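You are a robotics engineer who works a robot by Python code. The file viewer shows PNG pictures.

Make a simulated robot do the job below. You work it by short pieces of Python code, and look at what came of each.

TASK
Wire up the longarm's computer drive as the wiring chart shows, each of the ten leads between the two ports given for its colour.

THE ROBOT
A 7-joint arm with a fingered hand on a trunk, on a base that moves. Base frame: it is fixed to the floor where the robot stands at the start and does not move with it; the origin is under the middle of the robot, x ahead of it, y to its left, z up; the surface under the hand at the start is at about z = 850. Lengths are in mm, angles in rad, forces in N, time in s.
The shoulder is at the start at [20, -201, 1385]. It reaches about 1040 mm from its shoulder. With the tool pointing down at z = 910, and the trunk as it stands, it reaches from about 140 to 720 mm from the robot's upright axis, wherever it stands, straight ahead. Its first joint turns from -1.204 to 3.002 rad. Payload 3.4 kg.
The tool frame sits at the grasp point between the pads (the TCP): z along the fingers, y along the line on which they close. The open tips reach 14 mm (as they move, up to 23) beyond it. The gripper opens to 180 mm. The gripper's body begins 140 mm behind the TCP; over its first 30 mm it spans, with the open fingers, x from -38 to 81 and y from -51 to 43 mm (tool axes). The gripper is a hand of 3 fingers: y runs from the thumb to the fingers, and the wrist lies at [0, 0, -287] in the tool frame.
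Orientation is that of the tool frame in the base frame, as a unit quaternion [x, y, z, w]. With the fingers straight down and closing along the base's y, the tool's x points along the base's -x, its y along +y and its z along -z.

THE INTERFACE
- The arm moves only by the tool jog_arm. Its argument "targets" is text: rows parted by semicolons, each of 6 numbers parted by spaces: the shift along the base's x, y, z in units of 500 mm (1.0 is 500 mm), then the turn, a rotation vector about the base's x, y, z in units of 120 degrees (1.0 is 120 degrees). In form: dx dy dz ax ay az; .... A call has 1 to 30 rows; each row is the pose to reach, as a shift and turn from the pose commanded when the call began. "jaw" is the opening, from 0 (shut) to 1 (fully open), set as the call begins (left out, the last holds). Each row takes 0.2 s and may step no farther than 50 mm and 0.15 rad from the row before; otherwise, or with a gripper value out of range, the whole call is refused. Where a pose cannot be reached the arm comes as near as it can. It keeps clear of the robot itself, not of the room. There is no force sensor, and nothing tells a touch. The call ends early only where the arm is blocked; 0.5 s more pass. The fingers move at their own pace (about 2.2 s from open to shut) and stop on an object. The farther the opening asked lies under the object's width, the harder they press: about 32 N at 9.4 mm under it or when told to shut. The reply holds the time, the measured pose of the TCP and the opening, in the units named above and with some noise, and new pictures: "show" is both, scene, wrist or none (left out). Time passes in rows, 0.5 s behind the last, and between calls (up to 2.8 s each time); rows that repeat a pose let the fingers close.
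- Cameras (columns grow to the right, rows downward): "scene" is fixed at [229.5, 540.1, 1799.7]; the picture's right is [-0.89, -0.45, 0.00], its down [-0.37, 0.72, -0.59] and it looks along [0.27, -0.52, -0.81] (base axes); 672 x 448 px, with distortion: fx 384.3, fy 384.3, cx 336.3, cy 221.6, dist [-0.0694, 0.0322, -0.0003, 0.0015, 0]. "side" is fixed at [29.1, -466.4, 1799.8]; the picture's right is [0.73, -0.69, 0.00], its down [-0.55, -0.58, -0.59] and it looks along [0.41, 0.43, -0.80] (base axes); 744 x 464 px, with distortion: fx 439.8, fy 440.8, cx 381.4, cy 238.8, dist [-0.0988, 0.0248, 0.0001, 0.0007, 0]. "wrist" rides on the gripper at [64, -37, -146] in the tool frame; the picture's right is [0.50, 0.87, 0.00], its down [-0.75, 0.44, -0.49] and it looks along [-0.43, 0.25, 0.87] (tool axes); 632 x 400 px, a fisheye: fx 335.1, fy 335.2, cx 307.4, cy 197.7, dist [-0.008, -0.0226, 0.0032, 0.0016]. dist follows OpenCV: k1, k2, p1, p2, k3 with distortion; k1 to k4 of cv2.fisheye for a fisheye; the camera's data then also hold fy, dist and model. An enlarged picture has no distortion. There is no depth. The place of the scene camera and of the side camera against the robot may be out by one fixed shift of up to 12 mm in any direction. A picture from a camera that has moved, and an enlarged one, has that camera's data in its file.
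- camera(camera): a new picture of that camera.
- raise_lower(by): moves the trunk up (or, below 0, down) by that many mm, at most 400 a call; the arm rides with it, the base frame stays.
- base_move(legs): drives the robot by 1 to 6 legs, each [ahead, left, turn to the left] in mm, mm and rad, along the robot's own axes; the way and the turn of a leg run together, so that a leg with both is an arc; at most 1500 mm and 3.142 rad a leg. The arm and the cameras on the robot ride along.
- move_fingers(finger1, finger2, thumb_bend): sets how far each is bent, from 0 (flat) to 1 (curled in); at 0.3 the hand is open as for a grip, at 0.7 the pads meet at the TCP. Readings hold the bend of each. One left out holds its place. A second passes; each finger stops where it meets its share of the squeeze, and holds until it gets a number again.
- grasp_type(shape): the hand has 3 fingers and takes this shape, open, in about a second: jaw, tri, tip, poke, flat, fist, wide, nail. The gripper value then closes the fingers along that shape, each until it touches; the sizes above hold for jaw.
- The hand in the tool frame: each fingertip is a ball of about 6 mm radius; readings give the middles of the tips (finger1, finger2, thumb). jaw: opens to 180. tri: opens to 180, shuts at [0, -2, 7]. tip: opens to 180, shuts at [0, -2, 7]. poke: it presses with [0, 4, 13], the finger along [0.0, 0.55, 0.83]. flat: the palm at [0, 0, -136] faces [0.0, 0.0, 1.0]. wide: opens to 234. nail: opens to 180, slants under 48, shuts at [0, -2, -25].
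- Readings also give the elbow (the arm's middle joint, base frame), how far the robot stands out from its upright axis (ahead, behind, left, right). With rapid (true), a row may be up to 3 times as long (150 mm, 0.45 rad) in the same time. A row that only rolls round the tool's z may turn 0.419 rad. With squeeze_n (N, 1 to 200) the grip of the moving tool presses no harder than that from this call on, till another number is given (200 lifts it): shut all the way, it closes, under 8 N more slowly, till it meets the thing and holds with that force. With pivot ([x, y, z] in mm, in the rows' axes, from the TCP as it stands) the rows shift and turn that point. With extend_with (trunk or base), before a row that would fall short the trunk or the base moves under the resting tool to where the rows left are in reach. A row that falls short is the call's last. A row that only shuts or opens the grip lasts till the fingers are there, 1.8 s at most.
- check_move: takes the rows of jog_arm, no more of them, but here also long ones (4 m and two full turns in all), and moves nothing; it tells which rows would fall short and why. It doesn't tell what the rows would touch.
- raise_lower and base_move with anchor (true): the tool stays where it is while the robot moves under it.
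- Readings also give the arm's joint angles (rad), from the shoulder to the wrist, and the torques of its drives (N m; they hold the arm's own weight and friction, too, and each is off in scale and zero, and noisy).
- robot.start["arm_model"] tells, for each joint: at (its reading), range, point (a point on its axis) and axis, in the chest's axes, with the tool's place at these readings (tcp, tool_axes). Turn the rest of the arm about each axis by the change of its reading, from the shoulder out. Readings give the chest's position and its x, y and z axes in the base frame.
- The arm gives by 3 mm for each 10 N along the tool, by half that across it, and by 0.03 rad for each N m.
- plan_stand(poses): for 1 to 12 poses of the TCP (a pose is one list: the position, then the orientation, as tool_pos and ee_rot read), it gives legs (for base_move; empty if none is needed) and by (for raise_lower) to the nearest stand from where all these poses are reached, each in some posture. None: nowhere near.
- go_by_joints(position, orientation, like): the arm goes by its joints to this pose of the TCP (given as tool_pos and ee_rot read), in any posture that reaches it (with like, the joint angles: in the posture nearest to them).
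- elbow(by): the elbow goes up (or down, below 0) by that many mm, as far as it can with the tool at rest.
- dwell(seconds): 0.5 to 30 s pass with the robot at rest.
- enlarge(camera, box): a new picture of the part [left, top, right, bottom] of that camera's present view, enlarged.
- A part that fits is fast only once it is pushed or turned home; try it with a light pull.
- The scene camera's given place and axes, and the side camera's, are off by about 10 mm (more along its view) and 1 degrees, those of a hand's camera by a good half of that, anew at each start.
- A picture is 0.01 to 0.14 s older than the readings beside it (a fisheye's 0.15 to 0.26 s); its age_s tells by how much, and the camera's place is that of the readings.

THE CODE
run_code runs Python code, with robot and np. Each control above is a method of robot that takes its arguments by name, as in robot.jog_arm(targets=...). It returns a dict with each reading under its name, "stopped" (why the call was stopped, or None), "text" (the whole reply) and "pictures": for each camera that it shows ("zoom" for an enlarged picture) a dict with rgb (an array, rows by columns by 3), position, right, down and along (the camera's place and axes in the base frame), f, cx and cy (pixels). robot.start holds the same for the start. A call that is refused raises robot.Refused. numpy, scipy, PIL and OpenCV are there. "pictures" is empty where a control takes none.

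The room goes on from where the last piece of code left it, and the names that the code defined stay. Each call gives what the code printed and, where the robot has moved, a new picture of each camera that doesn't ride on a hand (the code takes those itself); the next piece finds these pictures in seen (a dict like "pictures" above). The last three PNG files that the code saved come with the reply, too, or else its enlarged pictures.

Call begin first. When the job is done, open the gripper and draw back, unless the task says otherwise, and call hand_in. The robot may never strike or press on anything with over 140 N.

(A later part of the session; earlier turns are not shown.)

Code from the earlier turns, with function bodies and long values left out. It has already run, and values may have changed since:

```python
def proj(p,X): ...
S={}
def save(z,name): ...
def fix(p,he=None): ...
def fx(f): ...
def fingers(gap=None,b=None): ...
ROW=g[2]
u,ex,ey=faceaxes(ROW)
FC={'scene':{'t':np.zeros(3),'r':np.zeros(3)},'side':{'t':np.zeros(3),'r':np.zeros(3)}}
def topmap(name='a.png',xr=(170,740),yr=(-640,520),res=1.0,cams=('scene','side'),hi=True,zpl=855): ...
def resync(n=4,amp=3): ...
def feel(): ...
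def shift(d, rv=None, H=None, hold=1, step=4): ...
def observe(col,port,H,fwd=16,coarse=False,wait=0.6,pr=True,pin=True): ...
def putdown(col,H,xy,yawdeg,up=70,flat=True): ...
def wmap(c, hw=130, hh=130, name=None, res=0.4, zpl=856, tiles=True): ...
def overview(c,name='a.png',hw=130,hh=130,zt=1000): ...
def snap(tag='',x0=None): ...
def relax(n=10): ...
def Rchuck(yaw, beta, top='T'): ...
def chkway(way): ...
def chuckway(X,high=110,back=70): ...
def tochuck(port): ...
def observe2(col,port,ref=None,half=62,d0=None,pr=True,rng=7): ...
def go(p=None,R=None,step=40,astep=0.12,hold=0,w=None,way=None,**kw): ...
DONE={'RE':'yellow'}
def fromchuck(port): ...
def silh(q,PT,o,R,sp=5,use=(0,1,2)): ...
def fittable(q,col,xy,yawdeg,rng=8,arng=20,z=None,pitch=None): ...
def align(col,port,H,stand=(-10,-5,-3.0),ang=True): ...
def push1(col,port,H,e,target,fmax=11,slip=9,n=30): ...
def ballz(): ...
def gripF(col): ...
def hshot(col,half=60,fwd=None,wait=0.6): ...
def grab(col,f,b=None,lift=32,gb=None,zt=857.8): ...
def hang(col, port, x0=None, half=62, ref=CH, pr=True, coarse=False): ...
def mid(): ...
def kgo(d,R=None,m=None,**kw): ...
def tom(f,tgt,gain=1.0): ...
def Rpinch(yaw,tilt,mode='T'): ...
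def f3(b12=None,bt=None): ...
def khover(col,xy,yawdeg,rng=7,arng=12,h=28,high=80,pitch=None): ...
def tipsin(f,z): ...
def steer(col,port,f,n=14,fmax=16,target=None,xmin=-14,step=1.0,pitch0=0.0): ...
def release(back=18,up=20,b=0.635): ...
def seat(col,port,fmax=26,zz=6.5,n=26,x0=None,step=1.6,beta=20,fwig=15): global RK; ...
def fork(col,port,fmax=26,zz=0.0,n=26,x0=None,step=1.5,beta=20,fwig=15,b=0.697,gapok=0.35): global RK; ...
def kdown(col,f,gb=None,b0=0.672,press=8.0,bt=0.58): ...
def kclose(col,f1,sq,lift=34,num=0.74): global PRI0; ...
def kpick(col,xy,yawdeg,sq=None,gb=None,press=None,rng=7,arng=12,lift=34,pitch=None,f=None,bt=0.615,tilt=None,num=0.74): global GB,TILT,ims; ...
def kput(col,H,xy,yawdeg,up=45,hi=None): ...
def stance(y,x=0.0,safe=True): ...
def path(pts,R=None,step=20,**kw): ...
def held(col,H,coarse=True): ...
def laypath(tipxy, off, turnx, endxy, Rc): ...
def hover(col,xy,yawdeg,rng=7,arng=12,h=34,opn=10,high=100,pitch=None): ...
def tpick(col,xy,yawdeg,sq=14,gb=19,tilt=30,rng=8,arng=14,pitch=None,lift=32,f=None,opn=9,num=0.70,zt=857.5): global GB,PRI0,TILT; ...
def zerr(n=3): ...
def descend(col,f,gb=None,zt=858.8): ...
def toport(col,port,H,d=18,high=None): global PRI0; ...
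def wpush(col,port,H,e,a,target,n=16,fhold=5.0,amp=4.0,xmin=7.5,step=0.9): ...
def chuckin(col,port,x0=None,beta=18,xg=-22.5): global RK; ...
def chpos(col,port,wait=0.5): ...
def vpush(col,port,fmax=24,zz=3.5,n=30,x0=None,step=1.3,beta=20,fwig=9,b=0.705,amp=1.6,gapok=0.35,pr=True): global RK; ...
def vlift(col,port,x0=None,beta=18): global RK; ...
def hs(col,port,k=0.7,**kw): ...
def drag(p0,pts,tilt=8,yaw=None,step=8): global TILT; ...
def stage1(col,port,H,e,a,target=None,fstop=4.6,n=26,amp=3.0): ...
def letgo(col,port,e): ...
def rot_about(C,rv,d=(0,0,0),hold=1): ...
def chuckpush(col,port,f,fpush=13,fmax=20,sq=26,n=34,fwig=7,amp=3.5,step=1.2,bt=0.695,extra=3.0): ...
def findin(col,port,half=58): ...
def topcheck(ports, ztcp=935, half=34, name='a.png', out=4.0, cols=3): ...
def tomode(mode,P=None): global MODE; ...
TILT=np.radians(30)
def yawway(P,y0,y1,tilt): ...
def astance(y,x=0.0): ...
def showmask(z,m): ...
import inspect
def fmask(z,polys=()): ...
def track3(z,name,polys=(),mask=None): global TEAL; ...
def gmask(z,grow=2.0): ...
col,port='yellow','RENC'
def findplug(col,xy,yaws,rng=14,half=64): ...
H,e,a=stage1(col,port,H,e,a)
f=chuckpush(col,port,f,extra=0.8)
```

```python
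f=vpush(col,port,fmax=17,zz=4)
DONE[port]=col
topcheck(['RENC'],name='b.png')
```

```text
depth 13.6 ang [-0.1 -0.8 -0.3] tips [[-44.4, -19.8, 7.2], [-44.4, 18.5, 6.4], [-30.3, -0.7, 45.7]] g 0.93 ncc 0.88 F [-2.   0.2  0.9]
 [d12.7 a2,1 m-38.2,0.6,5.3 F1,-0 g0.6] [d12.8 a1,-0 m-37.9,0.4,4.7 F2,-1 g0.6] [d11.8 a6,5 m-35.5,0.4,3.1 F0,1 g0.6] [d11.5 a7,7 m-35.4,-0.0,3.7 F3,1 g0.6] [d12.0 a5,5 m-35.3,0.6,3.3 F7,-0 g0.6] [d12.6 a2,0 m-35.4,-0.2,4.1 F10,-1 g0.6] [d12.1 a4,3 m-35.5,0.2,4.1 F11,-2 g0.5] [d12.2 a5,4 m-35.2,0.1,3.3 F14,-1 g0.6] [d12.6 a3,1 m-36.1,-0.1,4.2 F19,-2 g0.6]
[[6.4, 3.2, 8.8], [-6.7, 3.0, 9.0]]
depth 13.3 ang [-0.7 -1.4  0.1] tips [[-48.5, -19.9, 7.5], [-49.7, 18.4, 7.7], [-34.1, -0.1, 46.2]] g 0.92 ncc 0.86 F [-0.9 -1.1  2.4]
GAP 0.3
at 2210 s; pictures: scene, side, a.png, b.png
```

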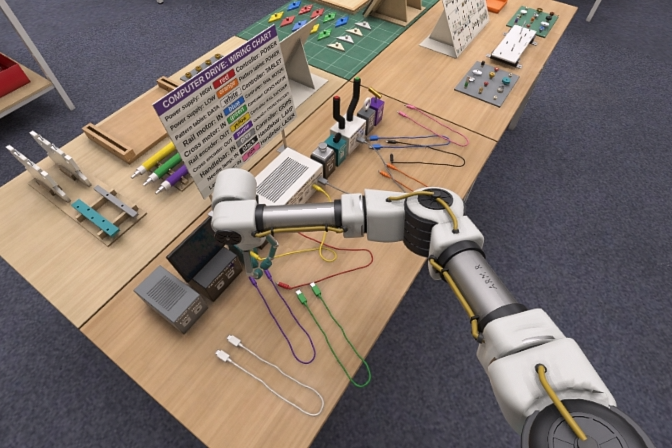

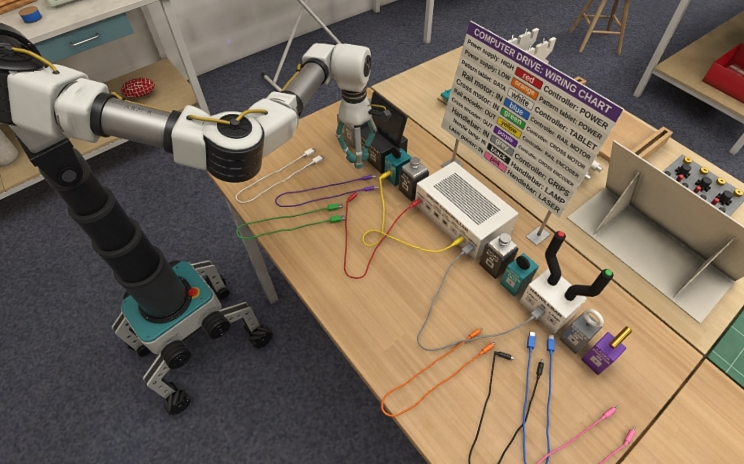

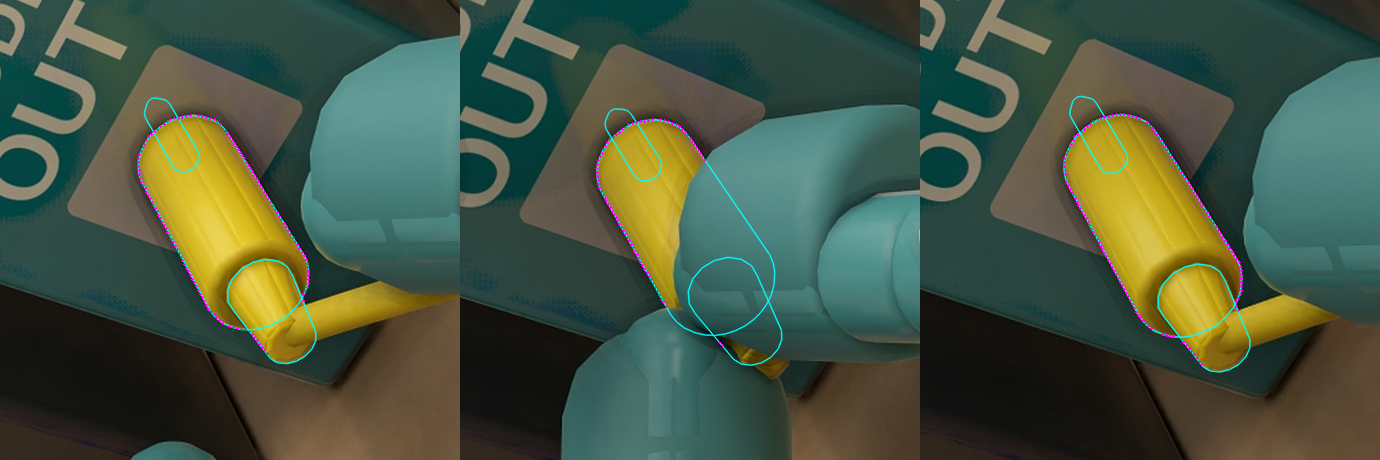

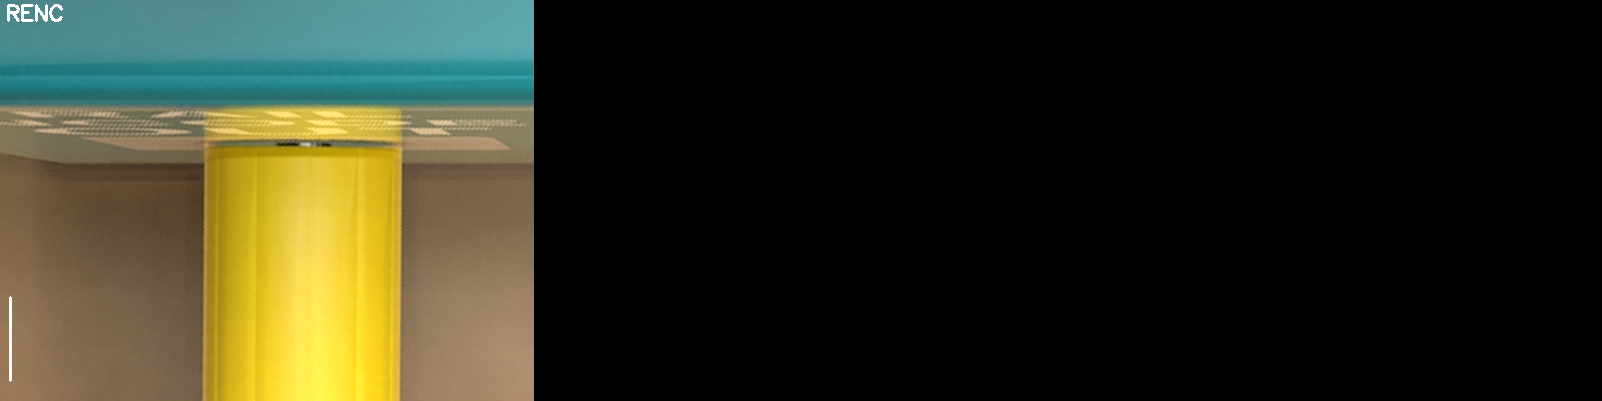

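```python
col='purple'
go(np.r_[560,200,990],Rpinch(ROW,np.radians(40),'K'),step=25,astep=0.12)
tomode('T'); resync()
H=tpick(col,(660,222),-28,zt=859.3,gb=19)
```

```text
hover [660.83 221.1  856.45] ypr [-28.98   0.05  -0.  ] good 0.89 rms 0.40 sync [-0.2  -0.09 -0.16] elbow [188.8, 138.3, 1201.7]
zerr [-0.3  0.2  0.4]
down [660.86 218.98 856.45] ypr [-28.8  -0.1  -0. ] good 0.62 rms 0.46 [[-17.8, 18.0, 5.1], [-18.5, -17.6, 5.7]] [-0.3  0.1  0.1]
closed [[10.1, 5.2, 8.5], [-10.2, 4.8, 8.6]] [-1.   0.7 -2. ]
held [17.53  0.76 -4.86] ypr [ 2.09 -0.27  0.  ] good 0.59 rms 0.46 [ 0.1 -4.9] [[9.9, 3.7, 8.1], [-10.2, 4.8, 8.6]] [0.68, 0.68]
at 2242 s; pictures: scene, side, a.png
```

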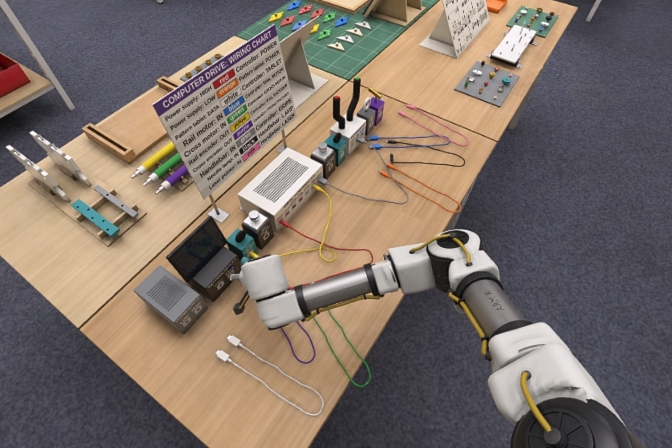

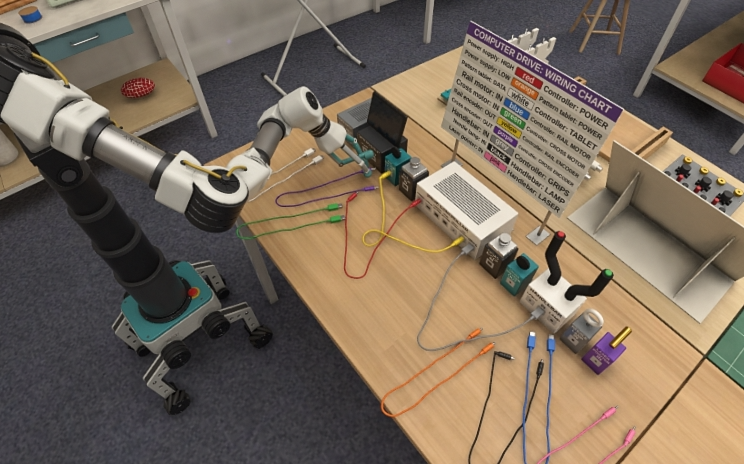

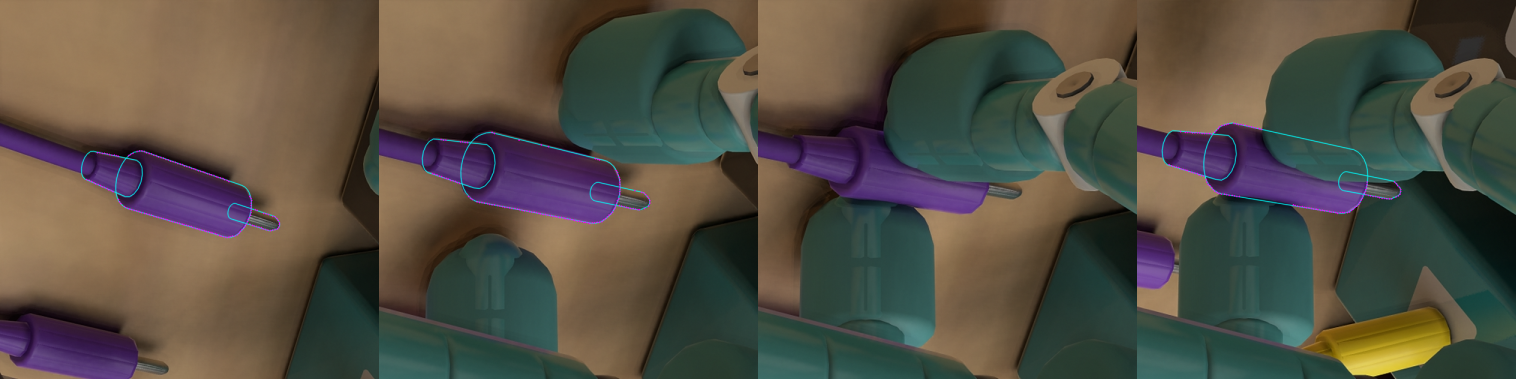

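```python
Rc=Rpinch(np.radians(-20),TILT,'T')
path([(630,238,930),(590,265,1020),(540,290,1130)],Rc,step=25); H=held(col,H); print(H['at'])
assert H['good']>0.35 and H['at'][1]>-7
path([(540,275,1260),(590,235,1380)],Rc,step=25); H=held(col,H); print(H['at']); save(H['im'],'a.png')
```

```text
held [17.83  0.69 -4.18] ypr [ 2.07 -3.66 -0.  ] good 0.60 rms 0.45 [[9.4, 3.6, 8.3], [-10.2, 4.8, 8.6]]
(np.float64(0.04374520780459912), np.float64(-5.3151260181430064))
held [17.8   0.71 -3.53] ypr [ 2.   -5.51  0.  ] good 0.58 rms 0.46 [[9.4, 3.6, 8.3], [-10.2, 4.8, 8.6]]
(np.float64(0.08661477048439647), np.float64(-5.243569303372349))
at 2250 s; pictures: scene, side, a.png
```

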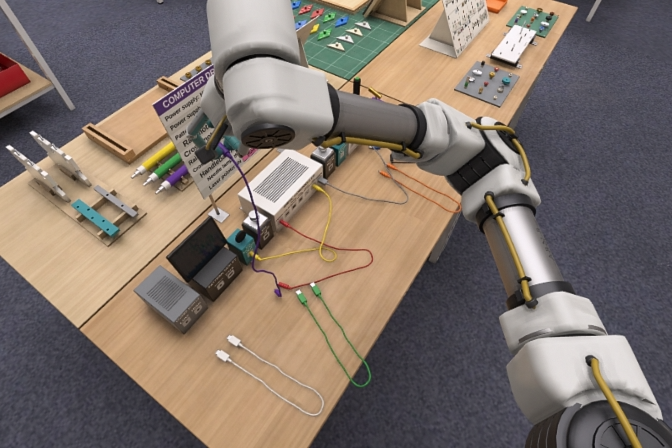

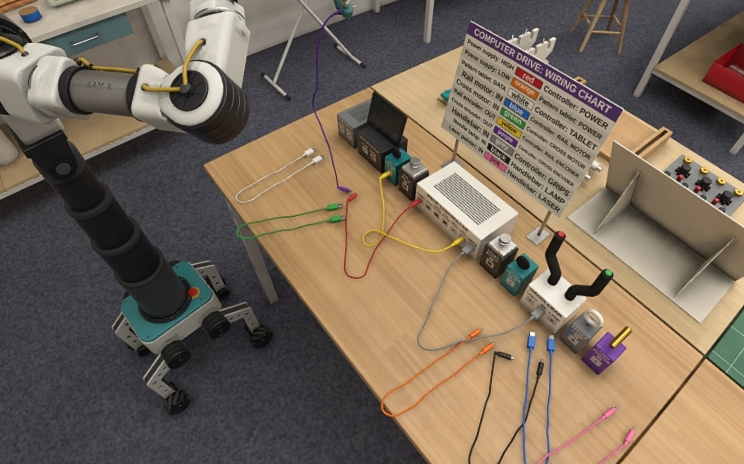

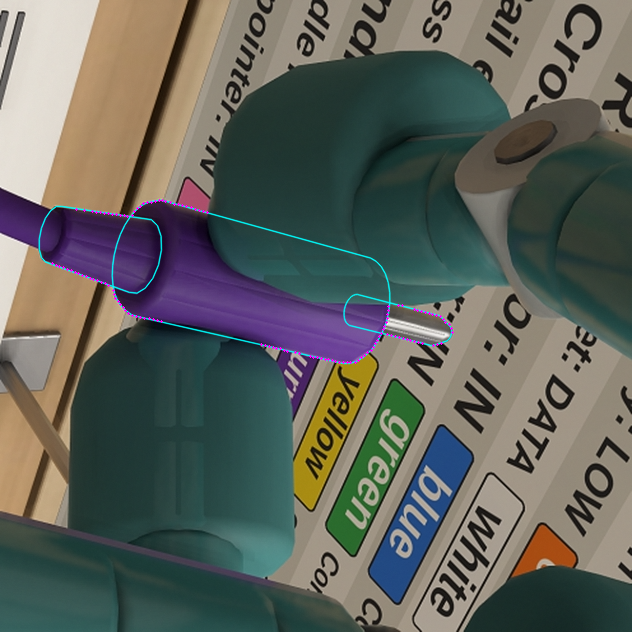

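```python
Rc=Rpinch(ROW,TILT,'T')
path([(585,225,1450),(570,190,1500),(550,110,1505)],Rc,step=15); H=held(col,H); print(H['at'])
assert H['good']>0.35 and H['at'][1]>-7
stance(360,safe=False); resync(); H=held(col,H); print(H['at'],S['p'])
```

```text
held [17.92  0.63 -2.57] ypr [ 2.01 -9.27  0.  ] good 0.60 rms 0.40 [[9.4, 3.6, 8.3], [-10.2, 4.8, 8.6]]
(np.float64(0.004480647848594366), np.float64(-5.493421915906674))
base [-2.7, 359.2, -0.001] tool [548.8, -162.6, 1504.8] elbow [165.9, -192.4, 1483.2]
held [17.88  0.63 -1.83] ypr [  2.34 -12.59   0.  ] good 0.60 rms 0.41 [[9.4, 3.6, 8.3], [-10.2, 4.8, 8.6]]
(np.float64(-0.0968968565296946), np.float64(-5.819449883940977)) [ 547.67 -170.79 1503.27]
at 2267 s; pictures: scene, side, 5275_zoom.png, 5289_zoom.png
```

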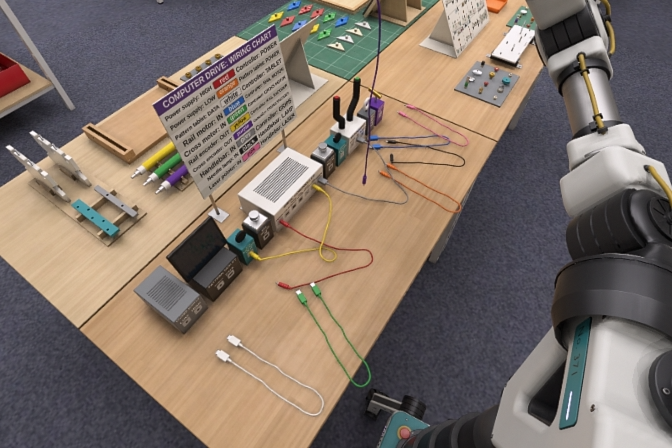

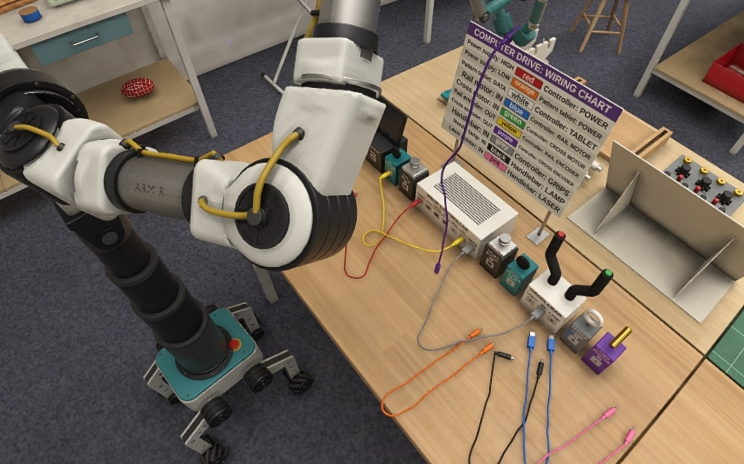

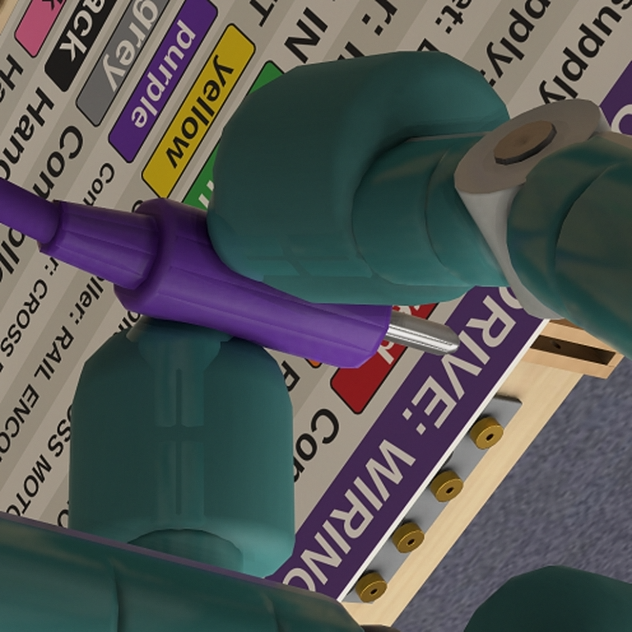

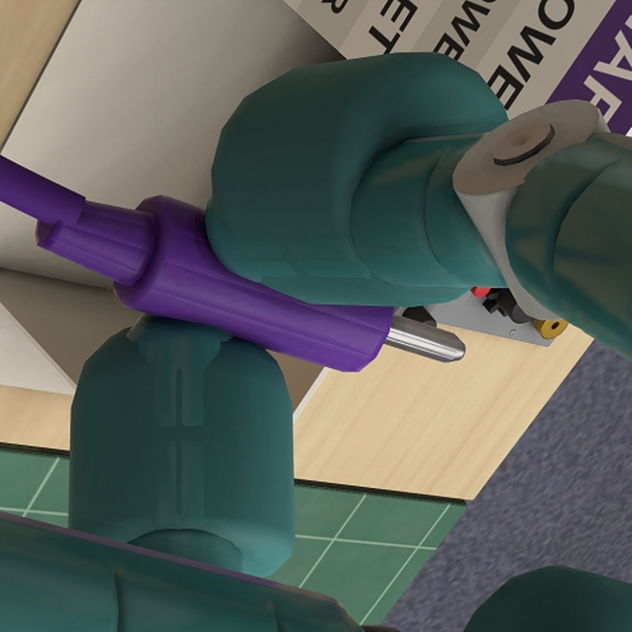

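```python
def tri2(a,b):
    qs=[fix(seen['scene'],FC['scene']),fix(seen['side'],FC['side'])]
    from scipy.optimize import least_squares as ls
    r=ls(lambda X:np.r_[proj(qs[0],X[None])[0]-a,proj(qs[1],X[None])[0]-b],[500,0,900.]); return r.x,np.abs(r.fun).max()
X,res=tri2([364,184],[437,274]); off=X-S['p']; print(X,res,off)
if res>3 or abs(off[2]+575)>30: off=np.array([-45,5,-578.])
pts=laypath((600,-222),off,430,(590,-100),Rc); print(np.round(pts))
path(pts,Rc,step=22,hold=1); H=held(col,H); print(H['at']); save(H['im'],'a.png')
```

```text
[ 502.35 -165.91  939.17] 0.10279326537681754 [ -45.33    4.88 -564.1 ]
[[ 645. -227. 1440.]
 [ 637. -227. 1415.]
 [ 600. -227. 1380.]
 [ 535. -227. 1325.]
 [ 470. -227. 1245.]
 [ 430. -189. 1165.]
 [ 440. -100. 1085.]
 [ 500. -100.  995.]
 [ 540. -100.  915.]
 [ 572. -100.  896.]]
held [17.63  0.75 -3.18] ypr [ 1.74 -7.62 -0.  ] good 0.51 rms 0.55 [[9.4, 3.6, 8.3], [-9.1, 4.9, 8.5]]
(np.float64(0.21214078017361027), np.float64(-5.534199851021758))
at 2279 s; pictures: scene, side, a.png
```

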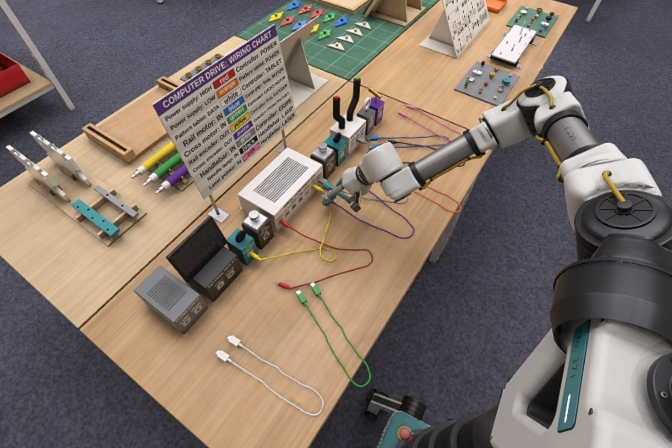

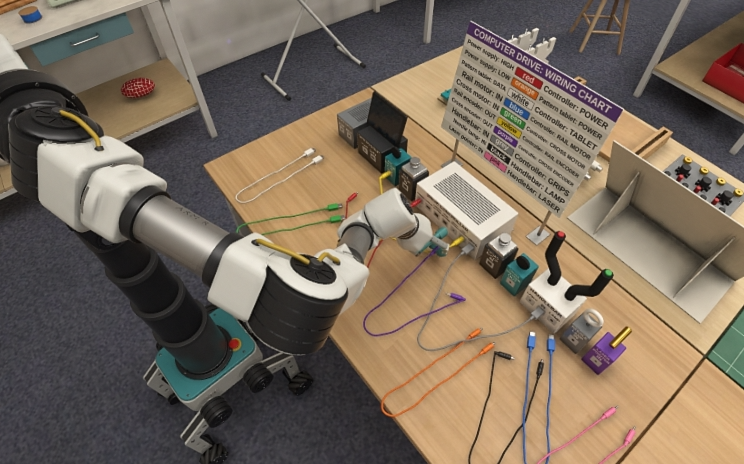

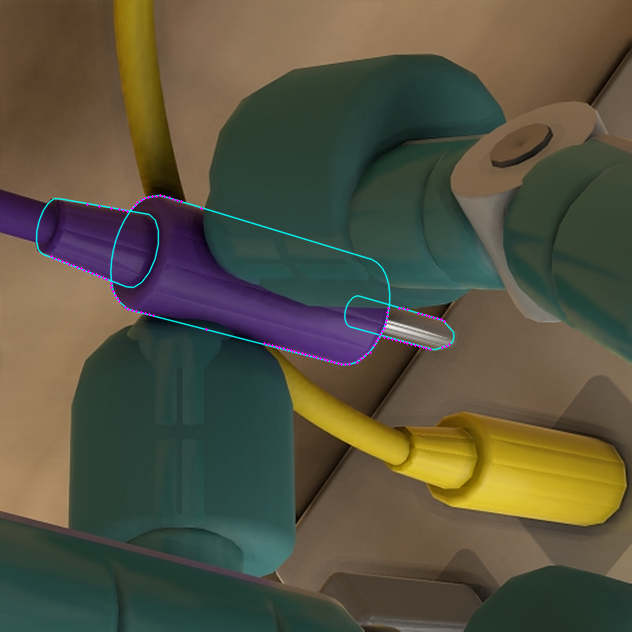

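```python
import time; t0=time.time()
port='CE'
go(S['p']-40*u); putdown(col,H,(535,-92),-6,up=45)
f=findplug(col,(535,-92),(-6,),rng=10); print(fx(f))
H=tpick(col,f['o'][:2],np.degrees(f['x'][3]),zt=858.8,gb=21); print(time.time()-t0)
H,e,a=toport(col,port,H); save(H['im'],'b.png'); print(time.time()-t0)
```

```text
[535.34 -88.82 856.44] ypr [-6.83  0.01 -0.01] good 0.64 rms 0.54
hover [537.25 -87.63 856.44] ypr [-6.98  0.01  0.01] good 0.88 rms 0.48 sync [0.5  1.68 0.97] elbow [101.9, -213.9, 1346.7]
zerr [ 0.4 -0.1  1.4]
down [536.65 -89.96 856.45] ypr [-6.91 -0.03 -0.01] good 0.89 rms 0.45 [[-17.5, 17.4, 3.2], [-18.1, -17.3, 3.7]] [-0.5 -0.2  0.5]
closed [[9.3, 4.5, 8.9], [-9.6, 4.6, 8.8]] [-2.   0.  -2.3]
held [18.43  0.27 -4.7 ] ypr [ 1.11 -0.01  0.  ] good 0.59 rms 0.47 [-0.1 -4.7] [[9.3, 4.5, 8.9], [-9.6, 4.6, 8.8]] [0.68, 0.68]
110.90893578529358
e [-17.18  -0.15  -0.14] ang [ 0.2  0.2 -0.2] hand 18.8 [-0.3 -5.2] [ 1.1 -0. ] g 0.55 ncc 0.98 F [ 0.6 -0.2 -0.6]
e [-9.78 -0.13 -0.3 ] ang [ 0.5 -0.1 -0.2] hand 18.9 [-0.4 -5.4] [ 1.3 -0.3] g 0.60 ncc 0.98 F [ 1.  -0.3 -0.9]
e [-5.26  0.11 -0.81] ang [ 0.5 -0.2 -0.3] hand 18.9 [-0.4 -5.3] [ 1.3 -0.4] g 0.56 ncc 0.96 F [ 0.4 -0.2 -0.2]
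e [-3.1  -0.45  0.51] ang [ 0.4 -0.1 -0.3] hand 18.8 [-0.4 -5.3] [ 1.3 -0.4] g 0.56 ncc 0.97 F [ 0.4 -0.1  0.2]
176.79984998703003
at 2314 s; pictures: scene, side, a.png, b.png
```

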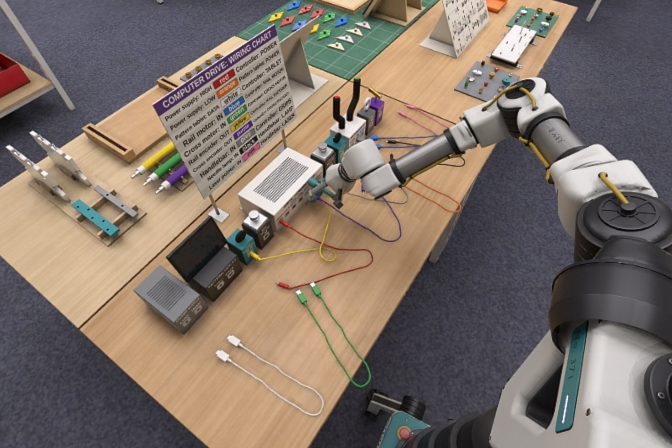

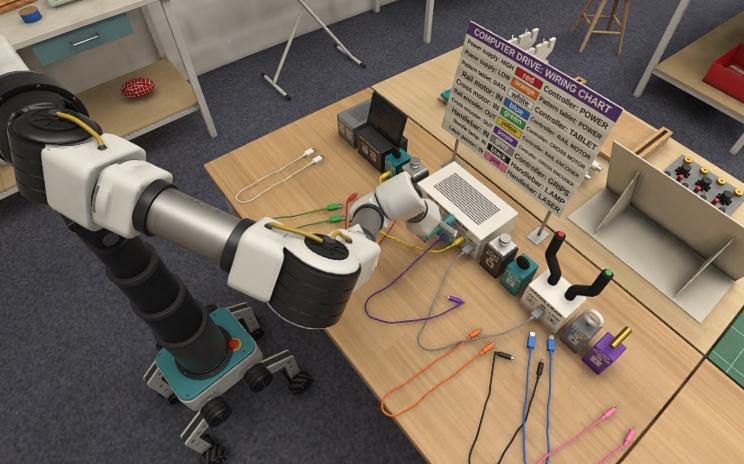

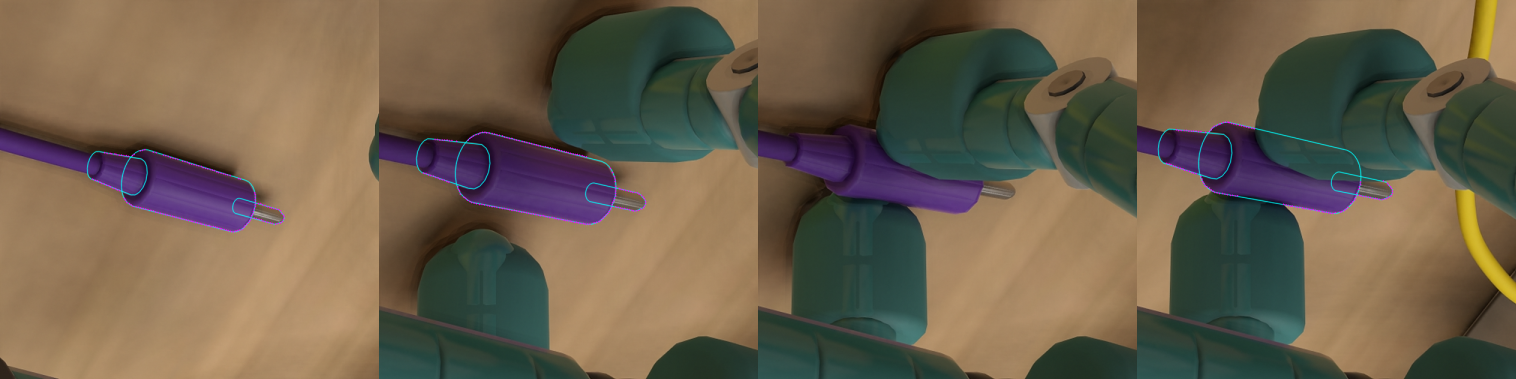

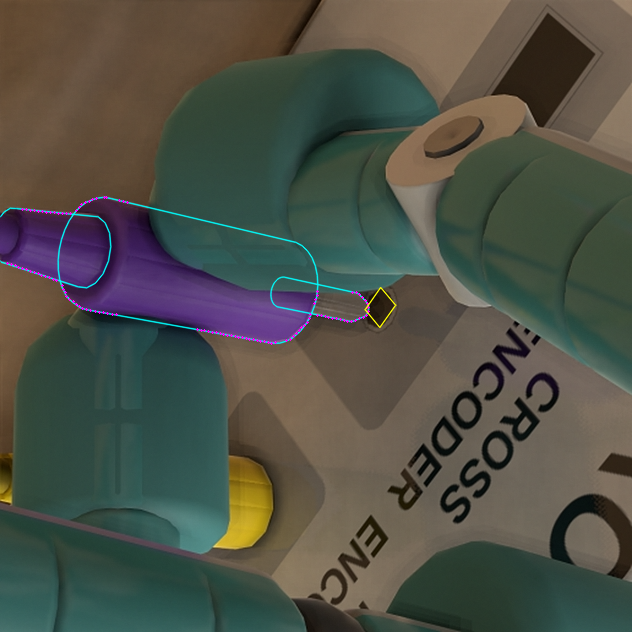

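```python
t0=time.time()
COPEN=(0.65,0.625)
src=inspect.getsource(chuckin).replace('f3(0.635,0.60)','f3(*COPEN)'); SRC={'chuckin':src}; exec(src)
src=inspect.getsource(chuckpush).replace('f3(0.635,0.60)','f3(*COPEN)').replace('extra=3.0','extra=0.8'); SRC['chuckpush']=src; exec(src)
src=inspect.getsource(stage1).replace("coarse=not free)","coarse=not free,pr=False); s_+=' [%.1f %.1f %.1f a%.0f,%.0f h%.0f F%.1f]'%(*e,*a[:2],H['x'][0],H['F'][0])").replace("ims=[];","ims=[]; s_='';").replace("print(S['last']['fingertips'][:2]);","print(s_,S['last']['fingertips'][:2],'g %.2f ncc %.2f'%(H['good'],H['ncc']));"); SRC['stage1']=src; exec(src)
H,e,a=stage1(col,port,H,e,a); print(time.time()-t0)
assert e[0]>2.5
f=letgo(col,port,e)
assert f['good']>0.4 and f['depth']>3
f=chuckin(col,port); save(f['im'],'c.png'); print(time.time()-t0)
```

```text
[-2.2 0.1 0.1 a0,-0 h19 F-0.3] [-1.4 0.6 0.4 a1,-0 h19 F1.6] [-0.1 0.1 -0.8 a0,0 h19 F0.8] [0.5 0.1 -0.3 a0,0 h19 F1.1] [2.0 0.1 -0.3 a-0,1 h19 F1.1] [2.7 -0.3 -0.5 a-0,-1 h19 F0.9] [2.8 -0.3 -0.4 a0,-1 h18 F1.8] [3.2 -0.3 -0.4 a-0,-0 h17 F3.1] [3.5 -0.2 -0.3 a3,-2 h17 F4.4] [3.8 -0.2 -0.4 a-3,-1 h16 F3.1] [4.1 -0.2 -0.3 a2,-1 h16 F3.8] [4.3 -0.2 -0.3 a-1,-2 h15 F5.7] [4.3 -0.2 -0.3 a1,-1 h15 F4.6] [4.5 -0.1 -0.2 a-2,-1 h15 F4.9] [[8.1, 1.5, 7.4], [-10.1, 2.1, 9.3]] g 0.48 ncc 0.98
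157.78315925598145
depth 5.1 ang [ 1.  -7.   0.4] tips [[-25.9, 20.4, 26.5], [-28.6, -17.5, 27.6], [-5.9, 1.8, 86.4]] g 0.64 ncc 0.97 F [ 1.1 -0.2 -1.2]
depth 4.1 ang [-0.6 -3.3  0.4] tips [[-47.2, -17.0, 6.4], [-48.3, 14.5, 6.0], [-35.1, 0.1, 37.8]] g 0.65 ncc 0.95 F [-6.9 -5.2  2.4]
depth 4.0 ang [-0.5 -2.9  0.6] tips [[-40.0, -16.2, -7.0], [-41.8, 14.7, -8.2], [-28.8, 0.4, 23.8]] g 0.46 ncc 0.94 F [-5.9 -5.3  1.7]
depth 4.0 ang [-0.5 -2.8 -0.5] tips [[-25.5, -14.4, -10.1], [-26.7, 15.6, -8.9], [-13.8, 0.7, 22.7]] g 0.51 ncc 0.91 F [-4.3 -5.5  2.1]
depth 4.5 ang [-1.2 -3.8 -2.7] tips [[-25.6, -14.3, -9.7], [-27.2, 15.5, -7.2], [-13.6, -0.6, 23.6]] g 0.67 ncc 0.91 F [-4.6 -5.8  2.4]
257.5548343658447
at 2358 s; pictures: scene, side, a.png, b.png, c.png
```

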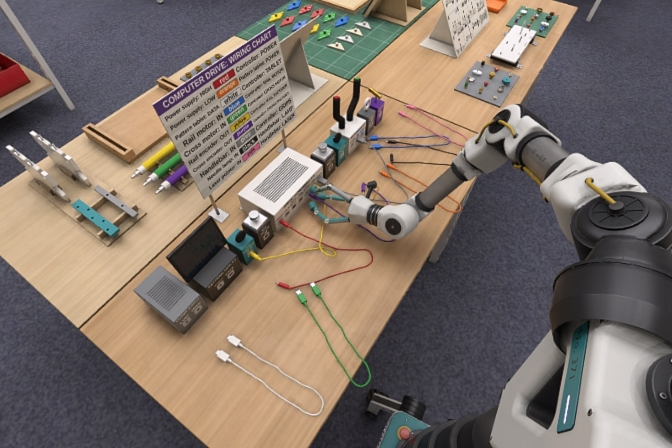

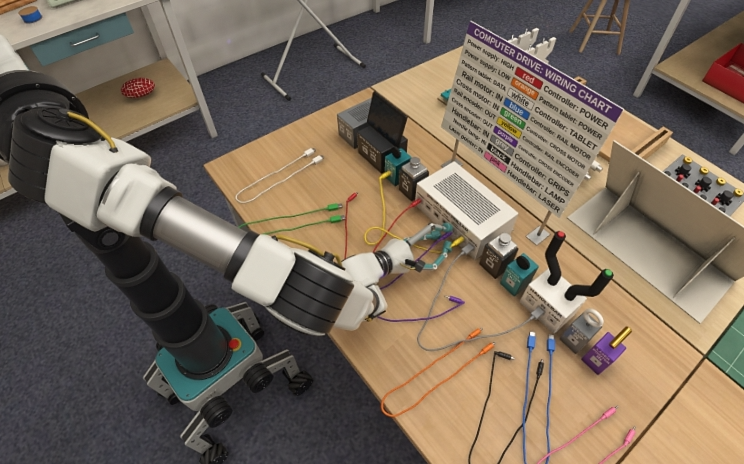

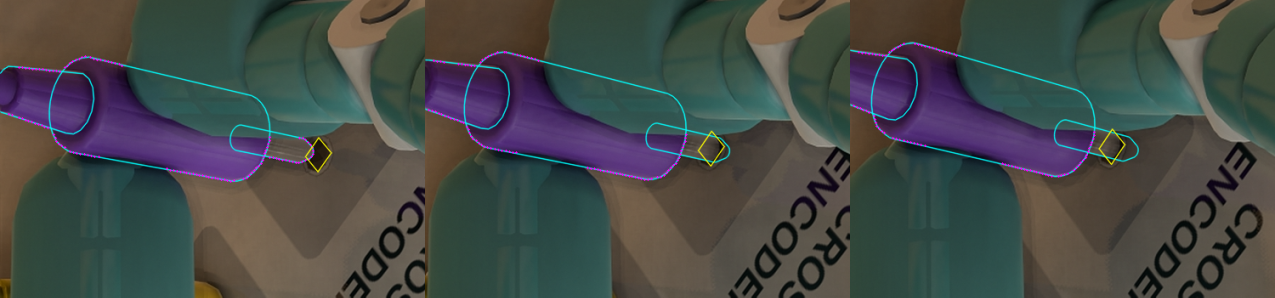

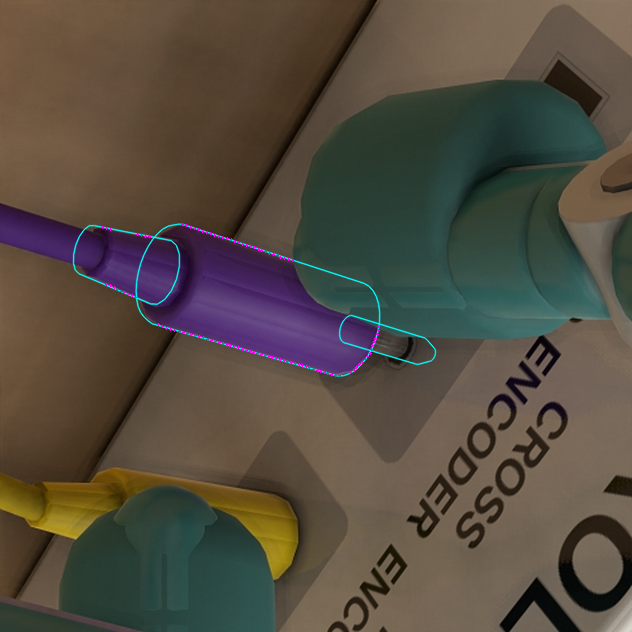

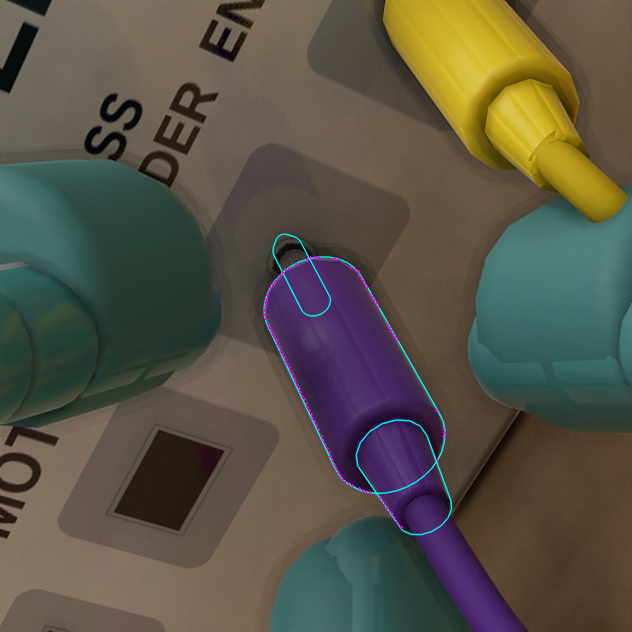

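```python
t0=time.time()
f=chuckpush(col,port,f,n=40); print(time.time()-t0)
```

```text
grip [[7.9, 4.7, 5.3], [-7.4, 6.4, 4.4], [-0.1, -11.6, 7.6]] [ 0.4  0.4 -3.3]
gap0 9.2  [-0.0 0.5 0.6|-0,-3] [0.0 0.2 0.4|1,-3] [0.5 0.0 0.1|3,-4] [0.8 0.0 -0.2|5,-4] [2.4 0.0 -0.2|5,-4] [3.2 0.0 -0.5|5,-4] [3.7 0.2 -0.3|6,-4] [4.3 0.0 -0.2|7,-4] [5.1 0.1 -0.2|9,-4] [6.0 -0.8 -0.2|11,-4] [6.9 1.0 0.1|10,-4] [7.1 0.4 1.0|12,-4] [7.4 -0.2 -0.6|12,-7] [7.6 -0.8 -0.2|14,-6] [8.6 1.0 0.5|10,-5] [10.1 0.4 0.6|11,-5] [10.4 -0.3 -0.5|11,-6] [10.5 -0.8 0.0|12,-6] [11.9 0.7 0.3|12,-5]
[[7.8, 7.3, 5.1], [-7.4, 8.2, 4.7], [-0.3, -9.3, 6.4]]
depth 13.5 ang [ 0.5 -0.6  1. ] tips [[-35.0, -14.3, -3.5], [-36.5, 16.0, -4.3], [-24.7, -0.7, 27.6]] g 0.69 ncc 0.95 F [-1.7 -0.  -0.1]
GAP 0.2
241.73938083648682
at 2391 s; pictures: scene, side, a.png
```

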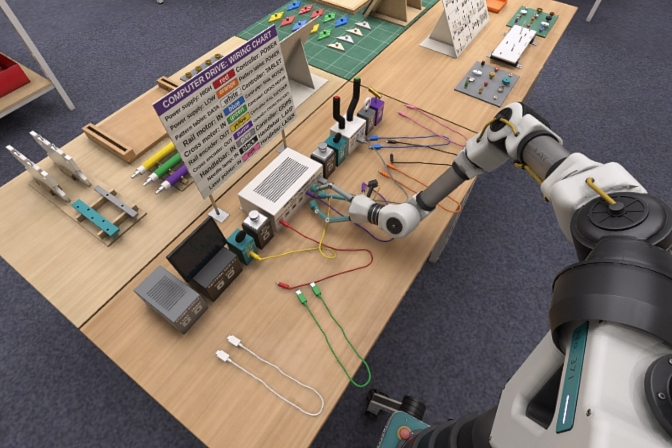

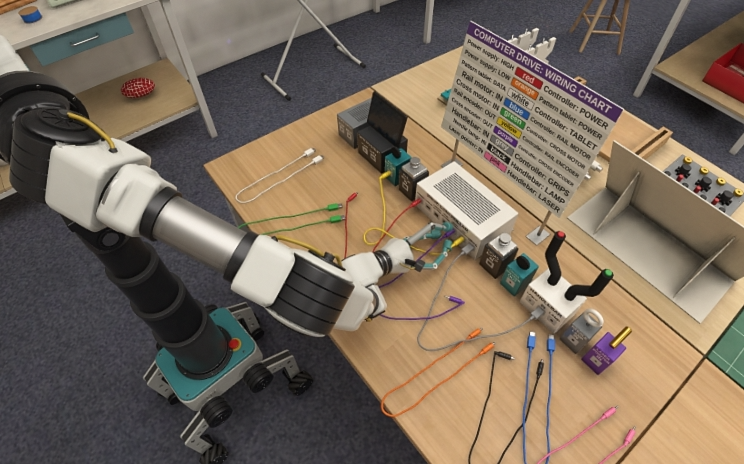

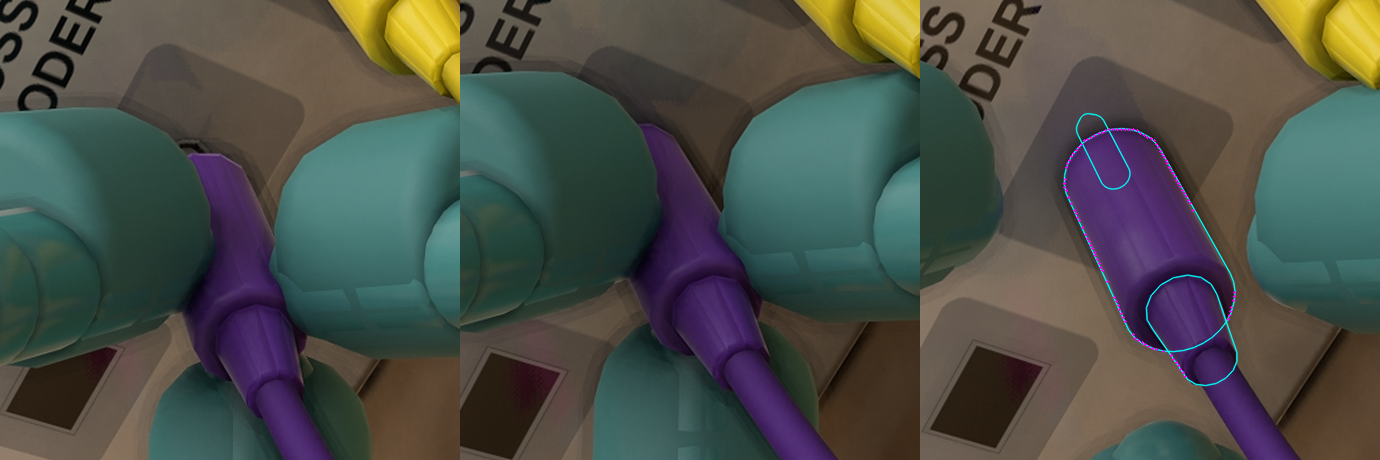

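```python
DONE[port]=col
def away(z=990):
    shift([-22,0,14],step=8); go(np.r_[S['p'][:2]-30*u[:2],z],step=25)
away(); tomode('T'); stance(215); resync()
topmap('a.png',xr=(220,700),yr=(-520,60),res=0.7,cams=('side',))
```

```text
base [4.5, 217.2, 0.005] tool [556.0, -206.8, 1006.1] elbow [73.0, -362.8, 1366.2]
at 2412 s; pictures: scene, side, a.png
```

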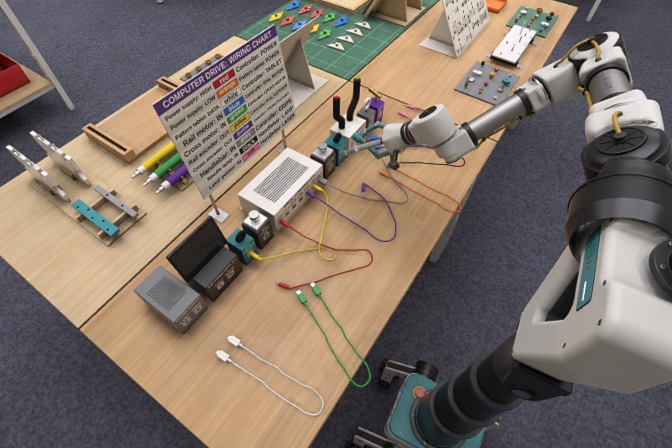

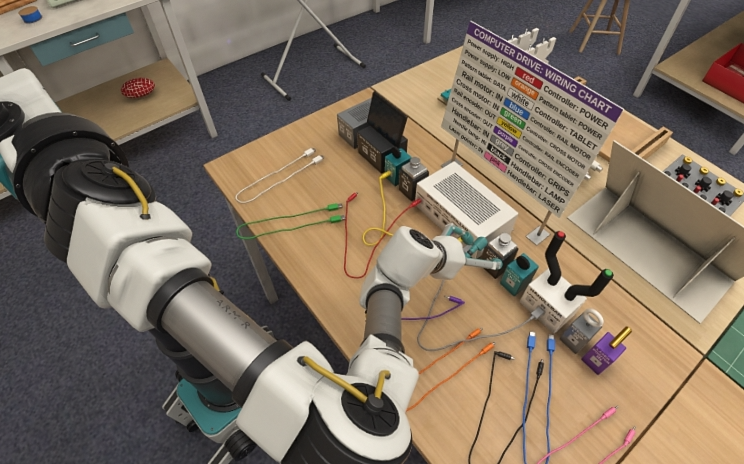

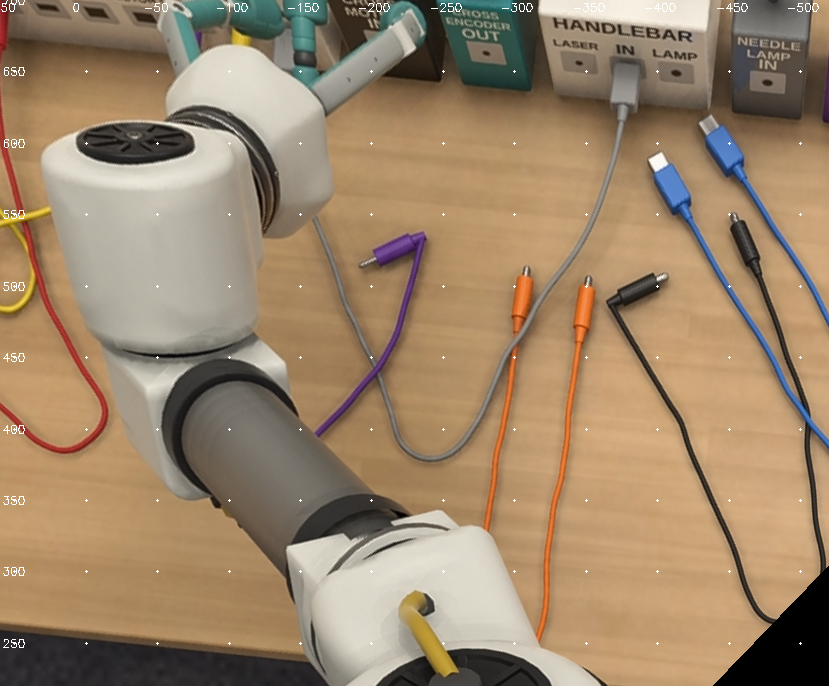

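```python
t0=time.time()
drag((497,-203),[(515,-200),(535,-198),(555,-202),(568,-210),(573,-217)],step=5)
R=Rpinch(ROW,np.radians(30),'T'); fingers(b=0.55); go(np.array([550,-235,925]),R,hold=1)
f=findplug(col,(572,-238),(-25,0,25),rng=16); print(fx(f),time.time()-t0); save(f['im'],'a.png')
```

```text
touch [5.6  5.98]
[ 570.81 -228.54  856.45] ypr [-34.41   0.     0.  ] good 0.31 rms 0.43 62.390459299087524
at 2434 s; pictures: scene, side, a.png
```

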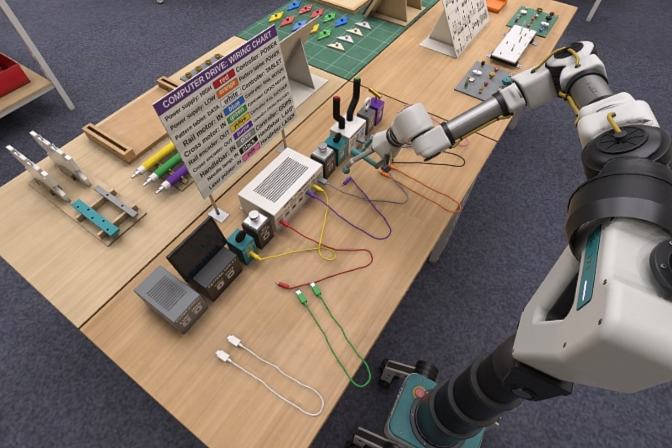

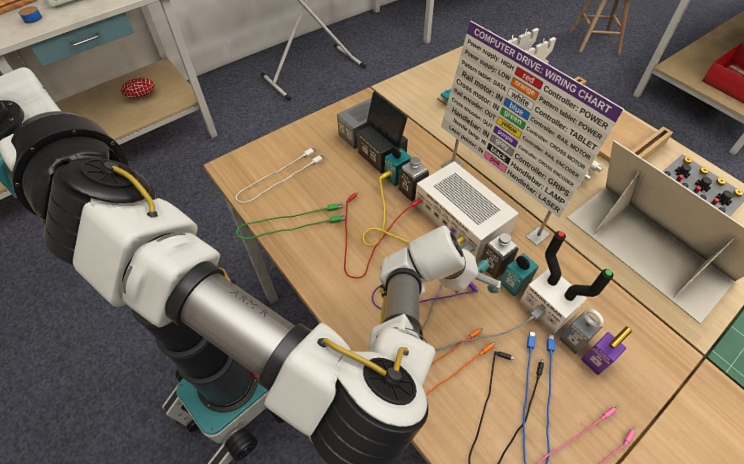

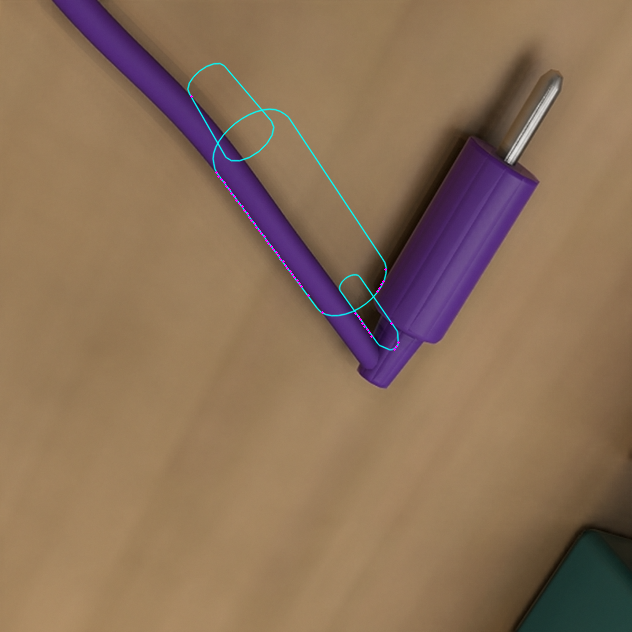

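```python
t0=time.time()
f=findplug(col,(592,-205),(60,80),rng=14); print(fx(f)); assert f['good']>0.5
tail=(f['o']+f['R'].apply([-35,0,0]))[:2]; print(tail)
drag(tail+[20,-5],[tail+[0,-4],tail+[-18,1],tail+[-34,10]],tilt=30,step=5)
R=Rpinch(ROW,np.radians(30),'T'); fingers(b=0.55); go(np.array([555,-220,925]),R,hold=1)
f=findplug(col,(580,-208),(0,25,50),rng=14); print(fx(f),time.time()-t0); save(f['im'],'a.png')
```

```text
[ 586.14 -204.66  856.45] ypr [81.93 -0.02  0.01] good 0.88 rms 0.32
[ 581.22 -239.31]
touch [6.53 6.31]
[ 564.92 -195.14  856.45] ypr [47.69  0.01  0.  ] good 0.13 rms 0.50 61.06279110908508
at 2452 s; pictures: scene, side, a.png
```

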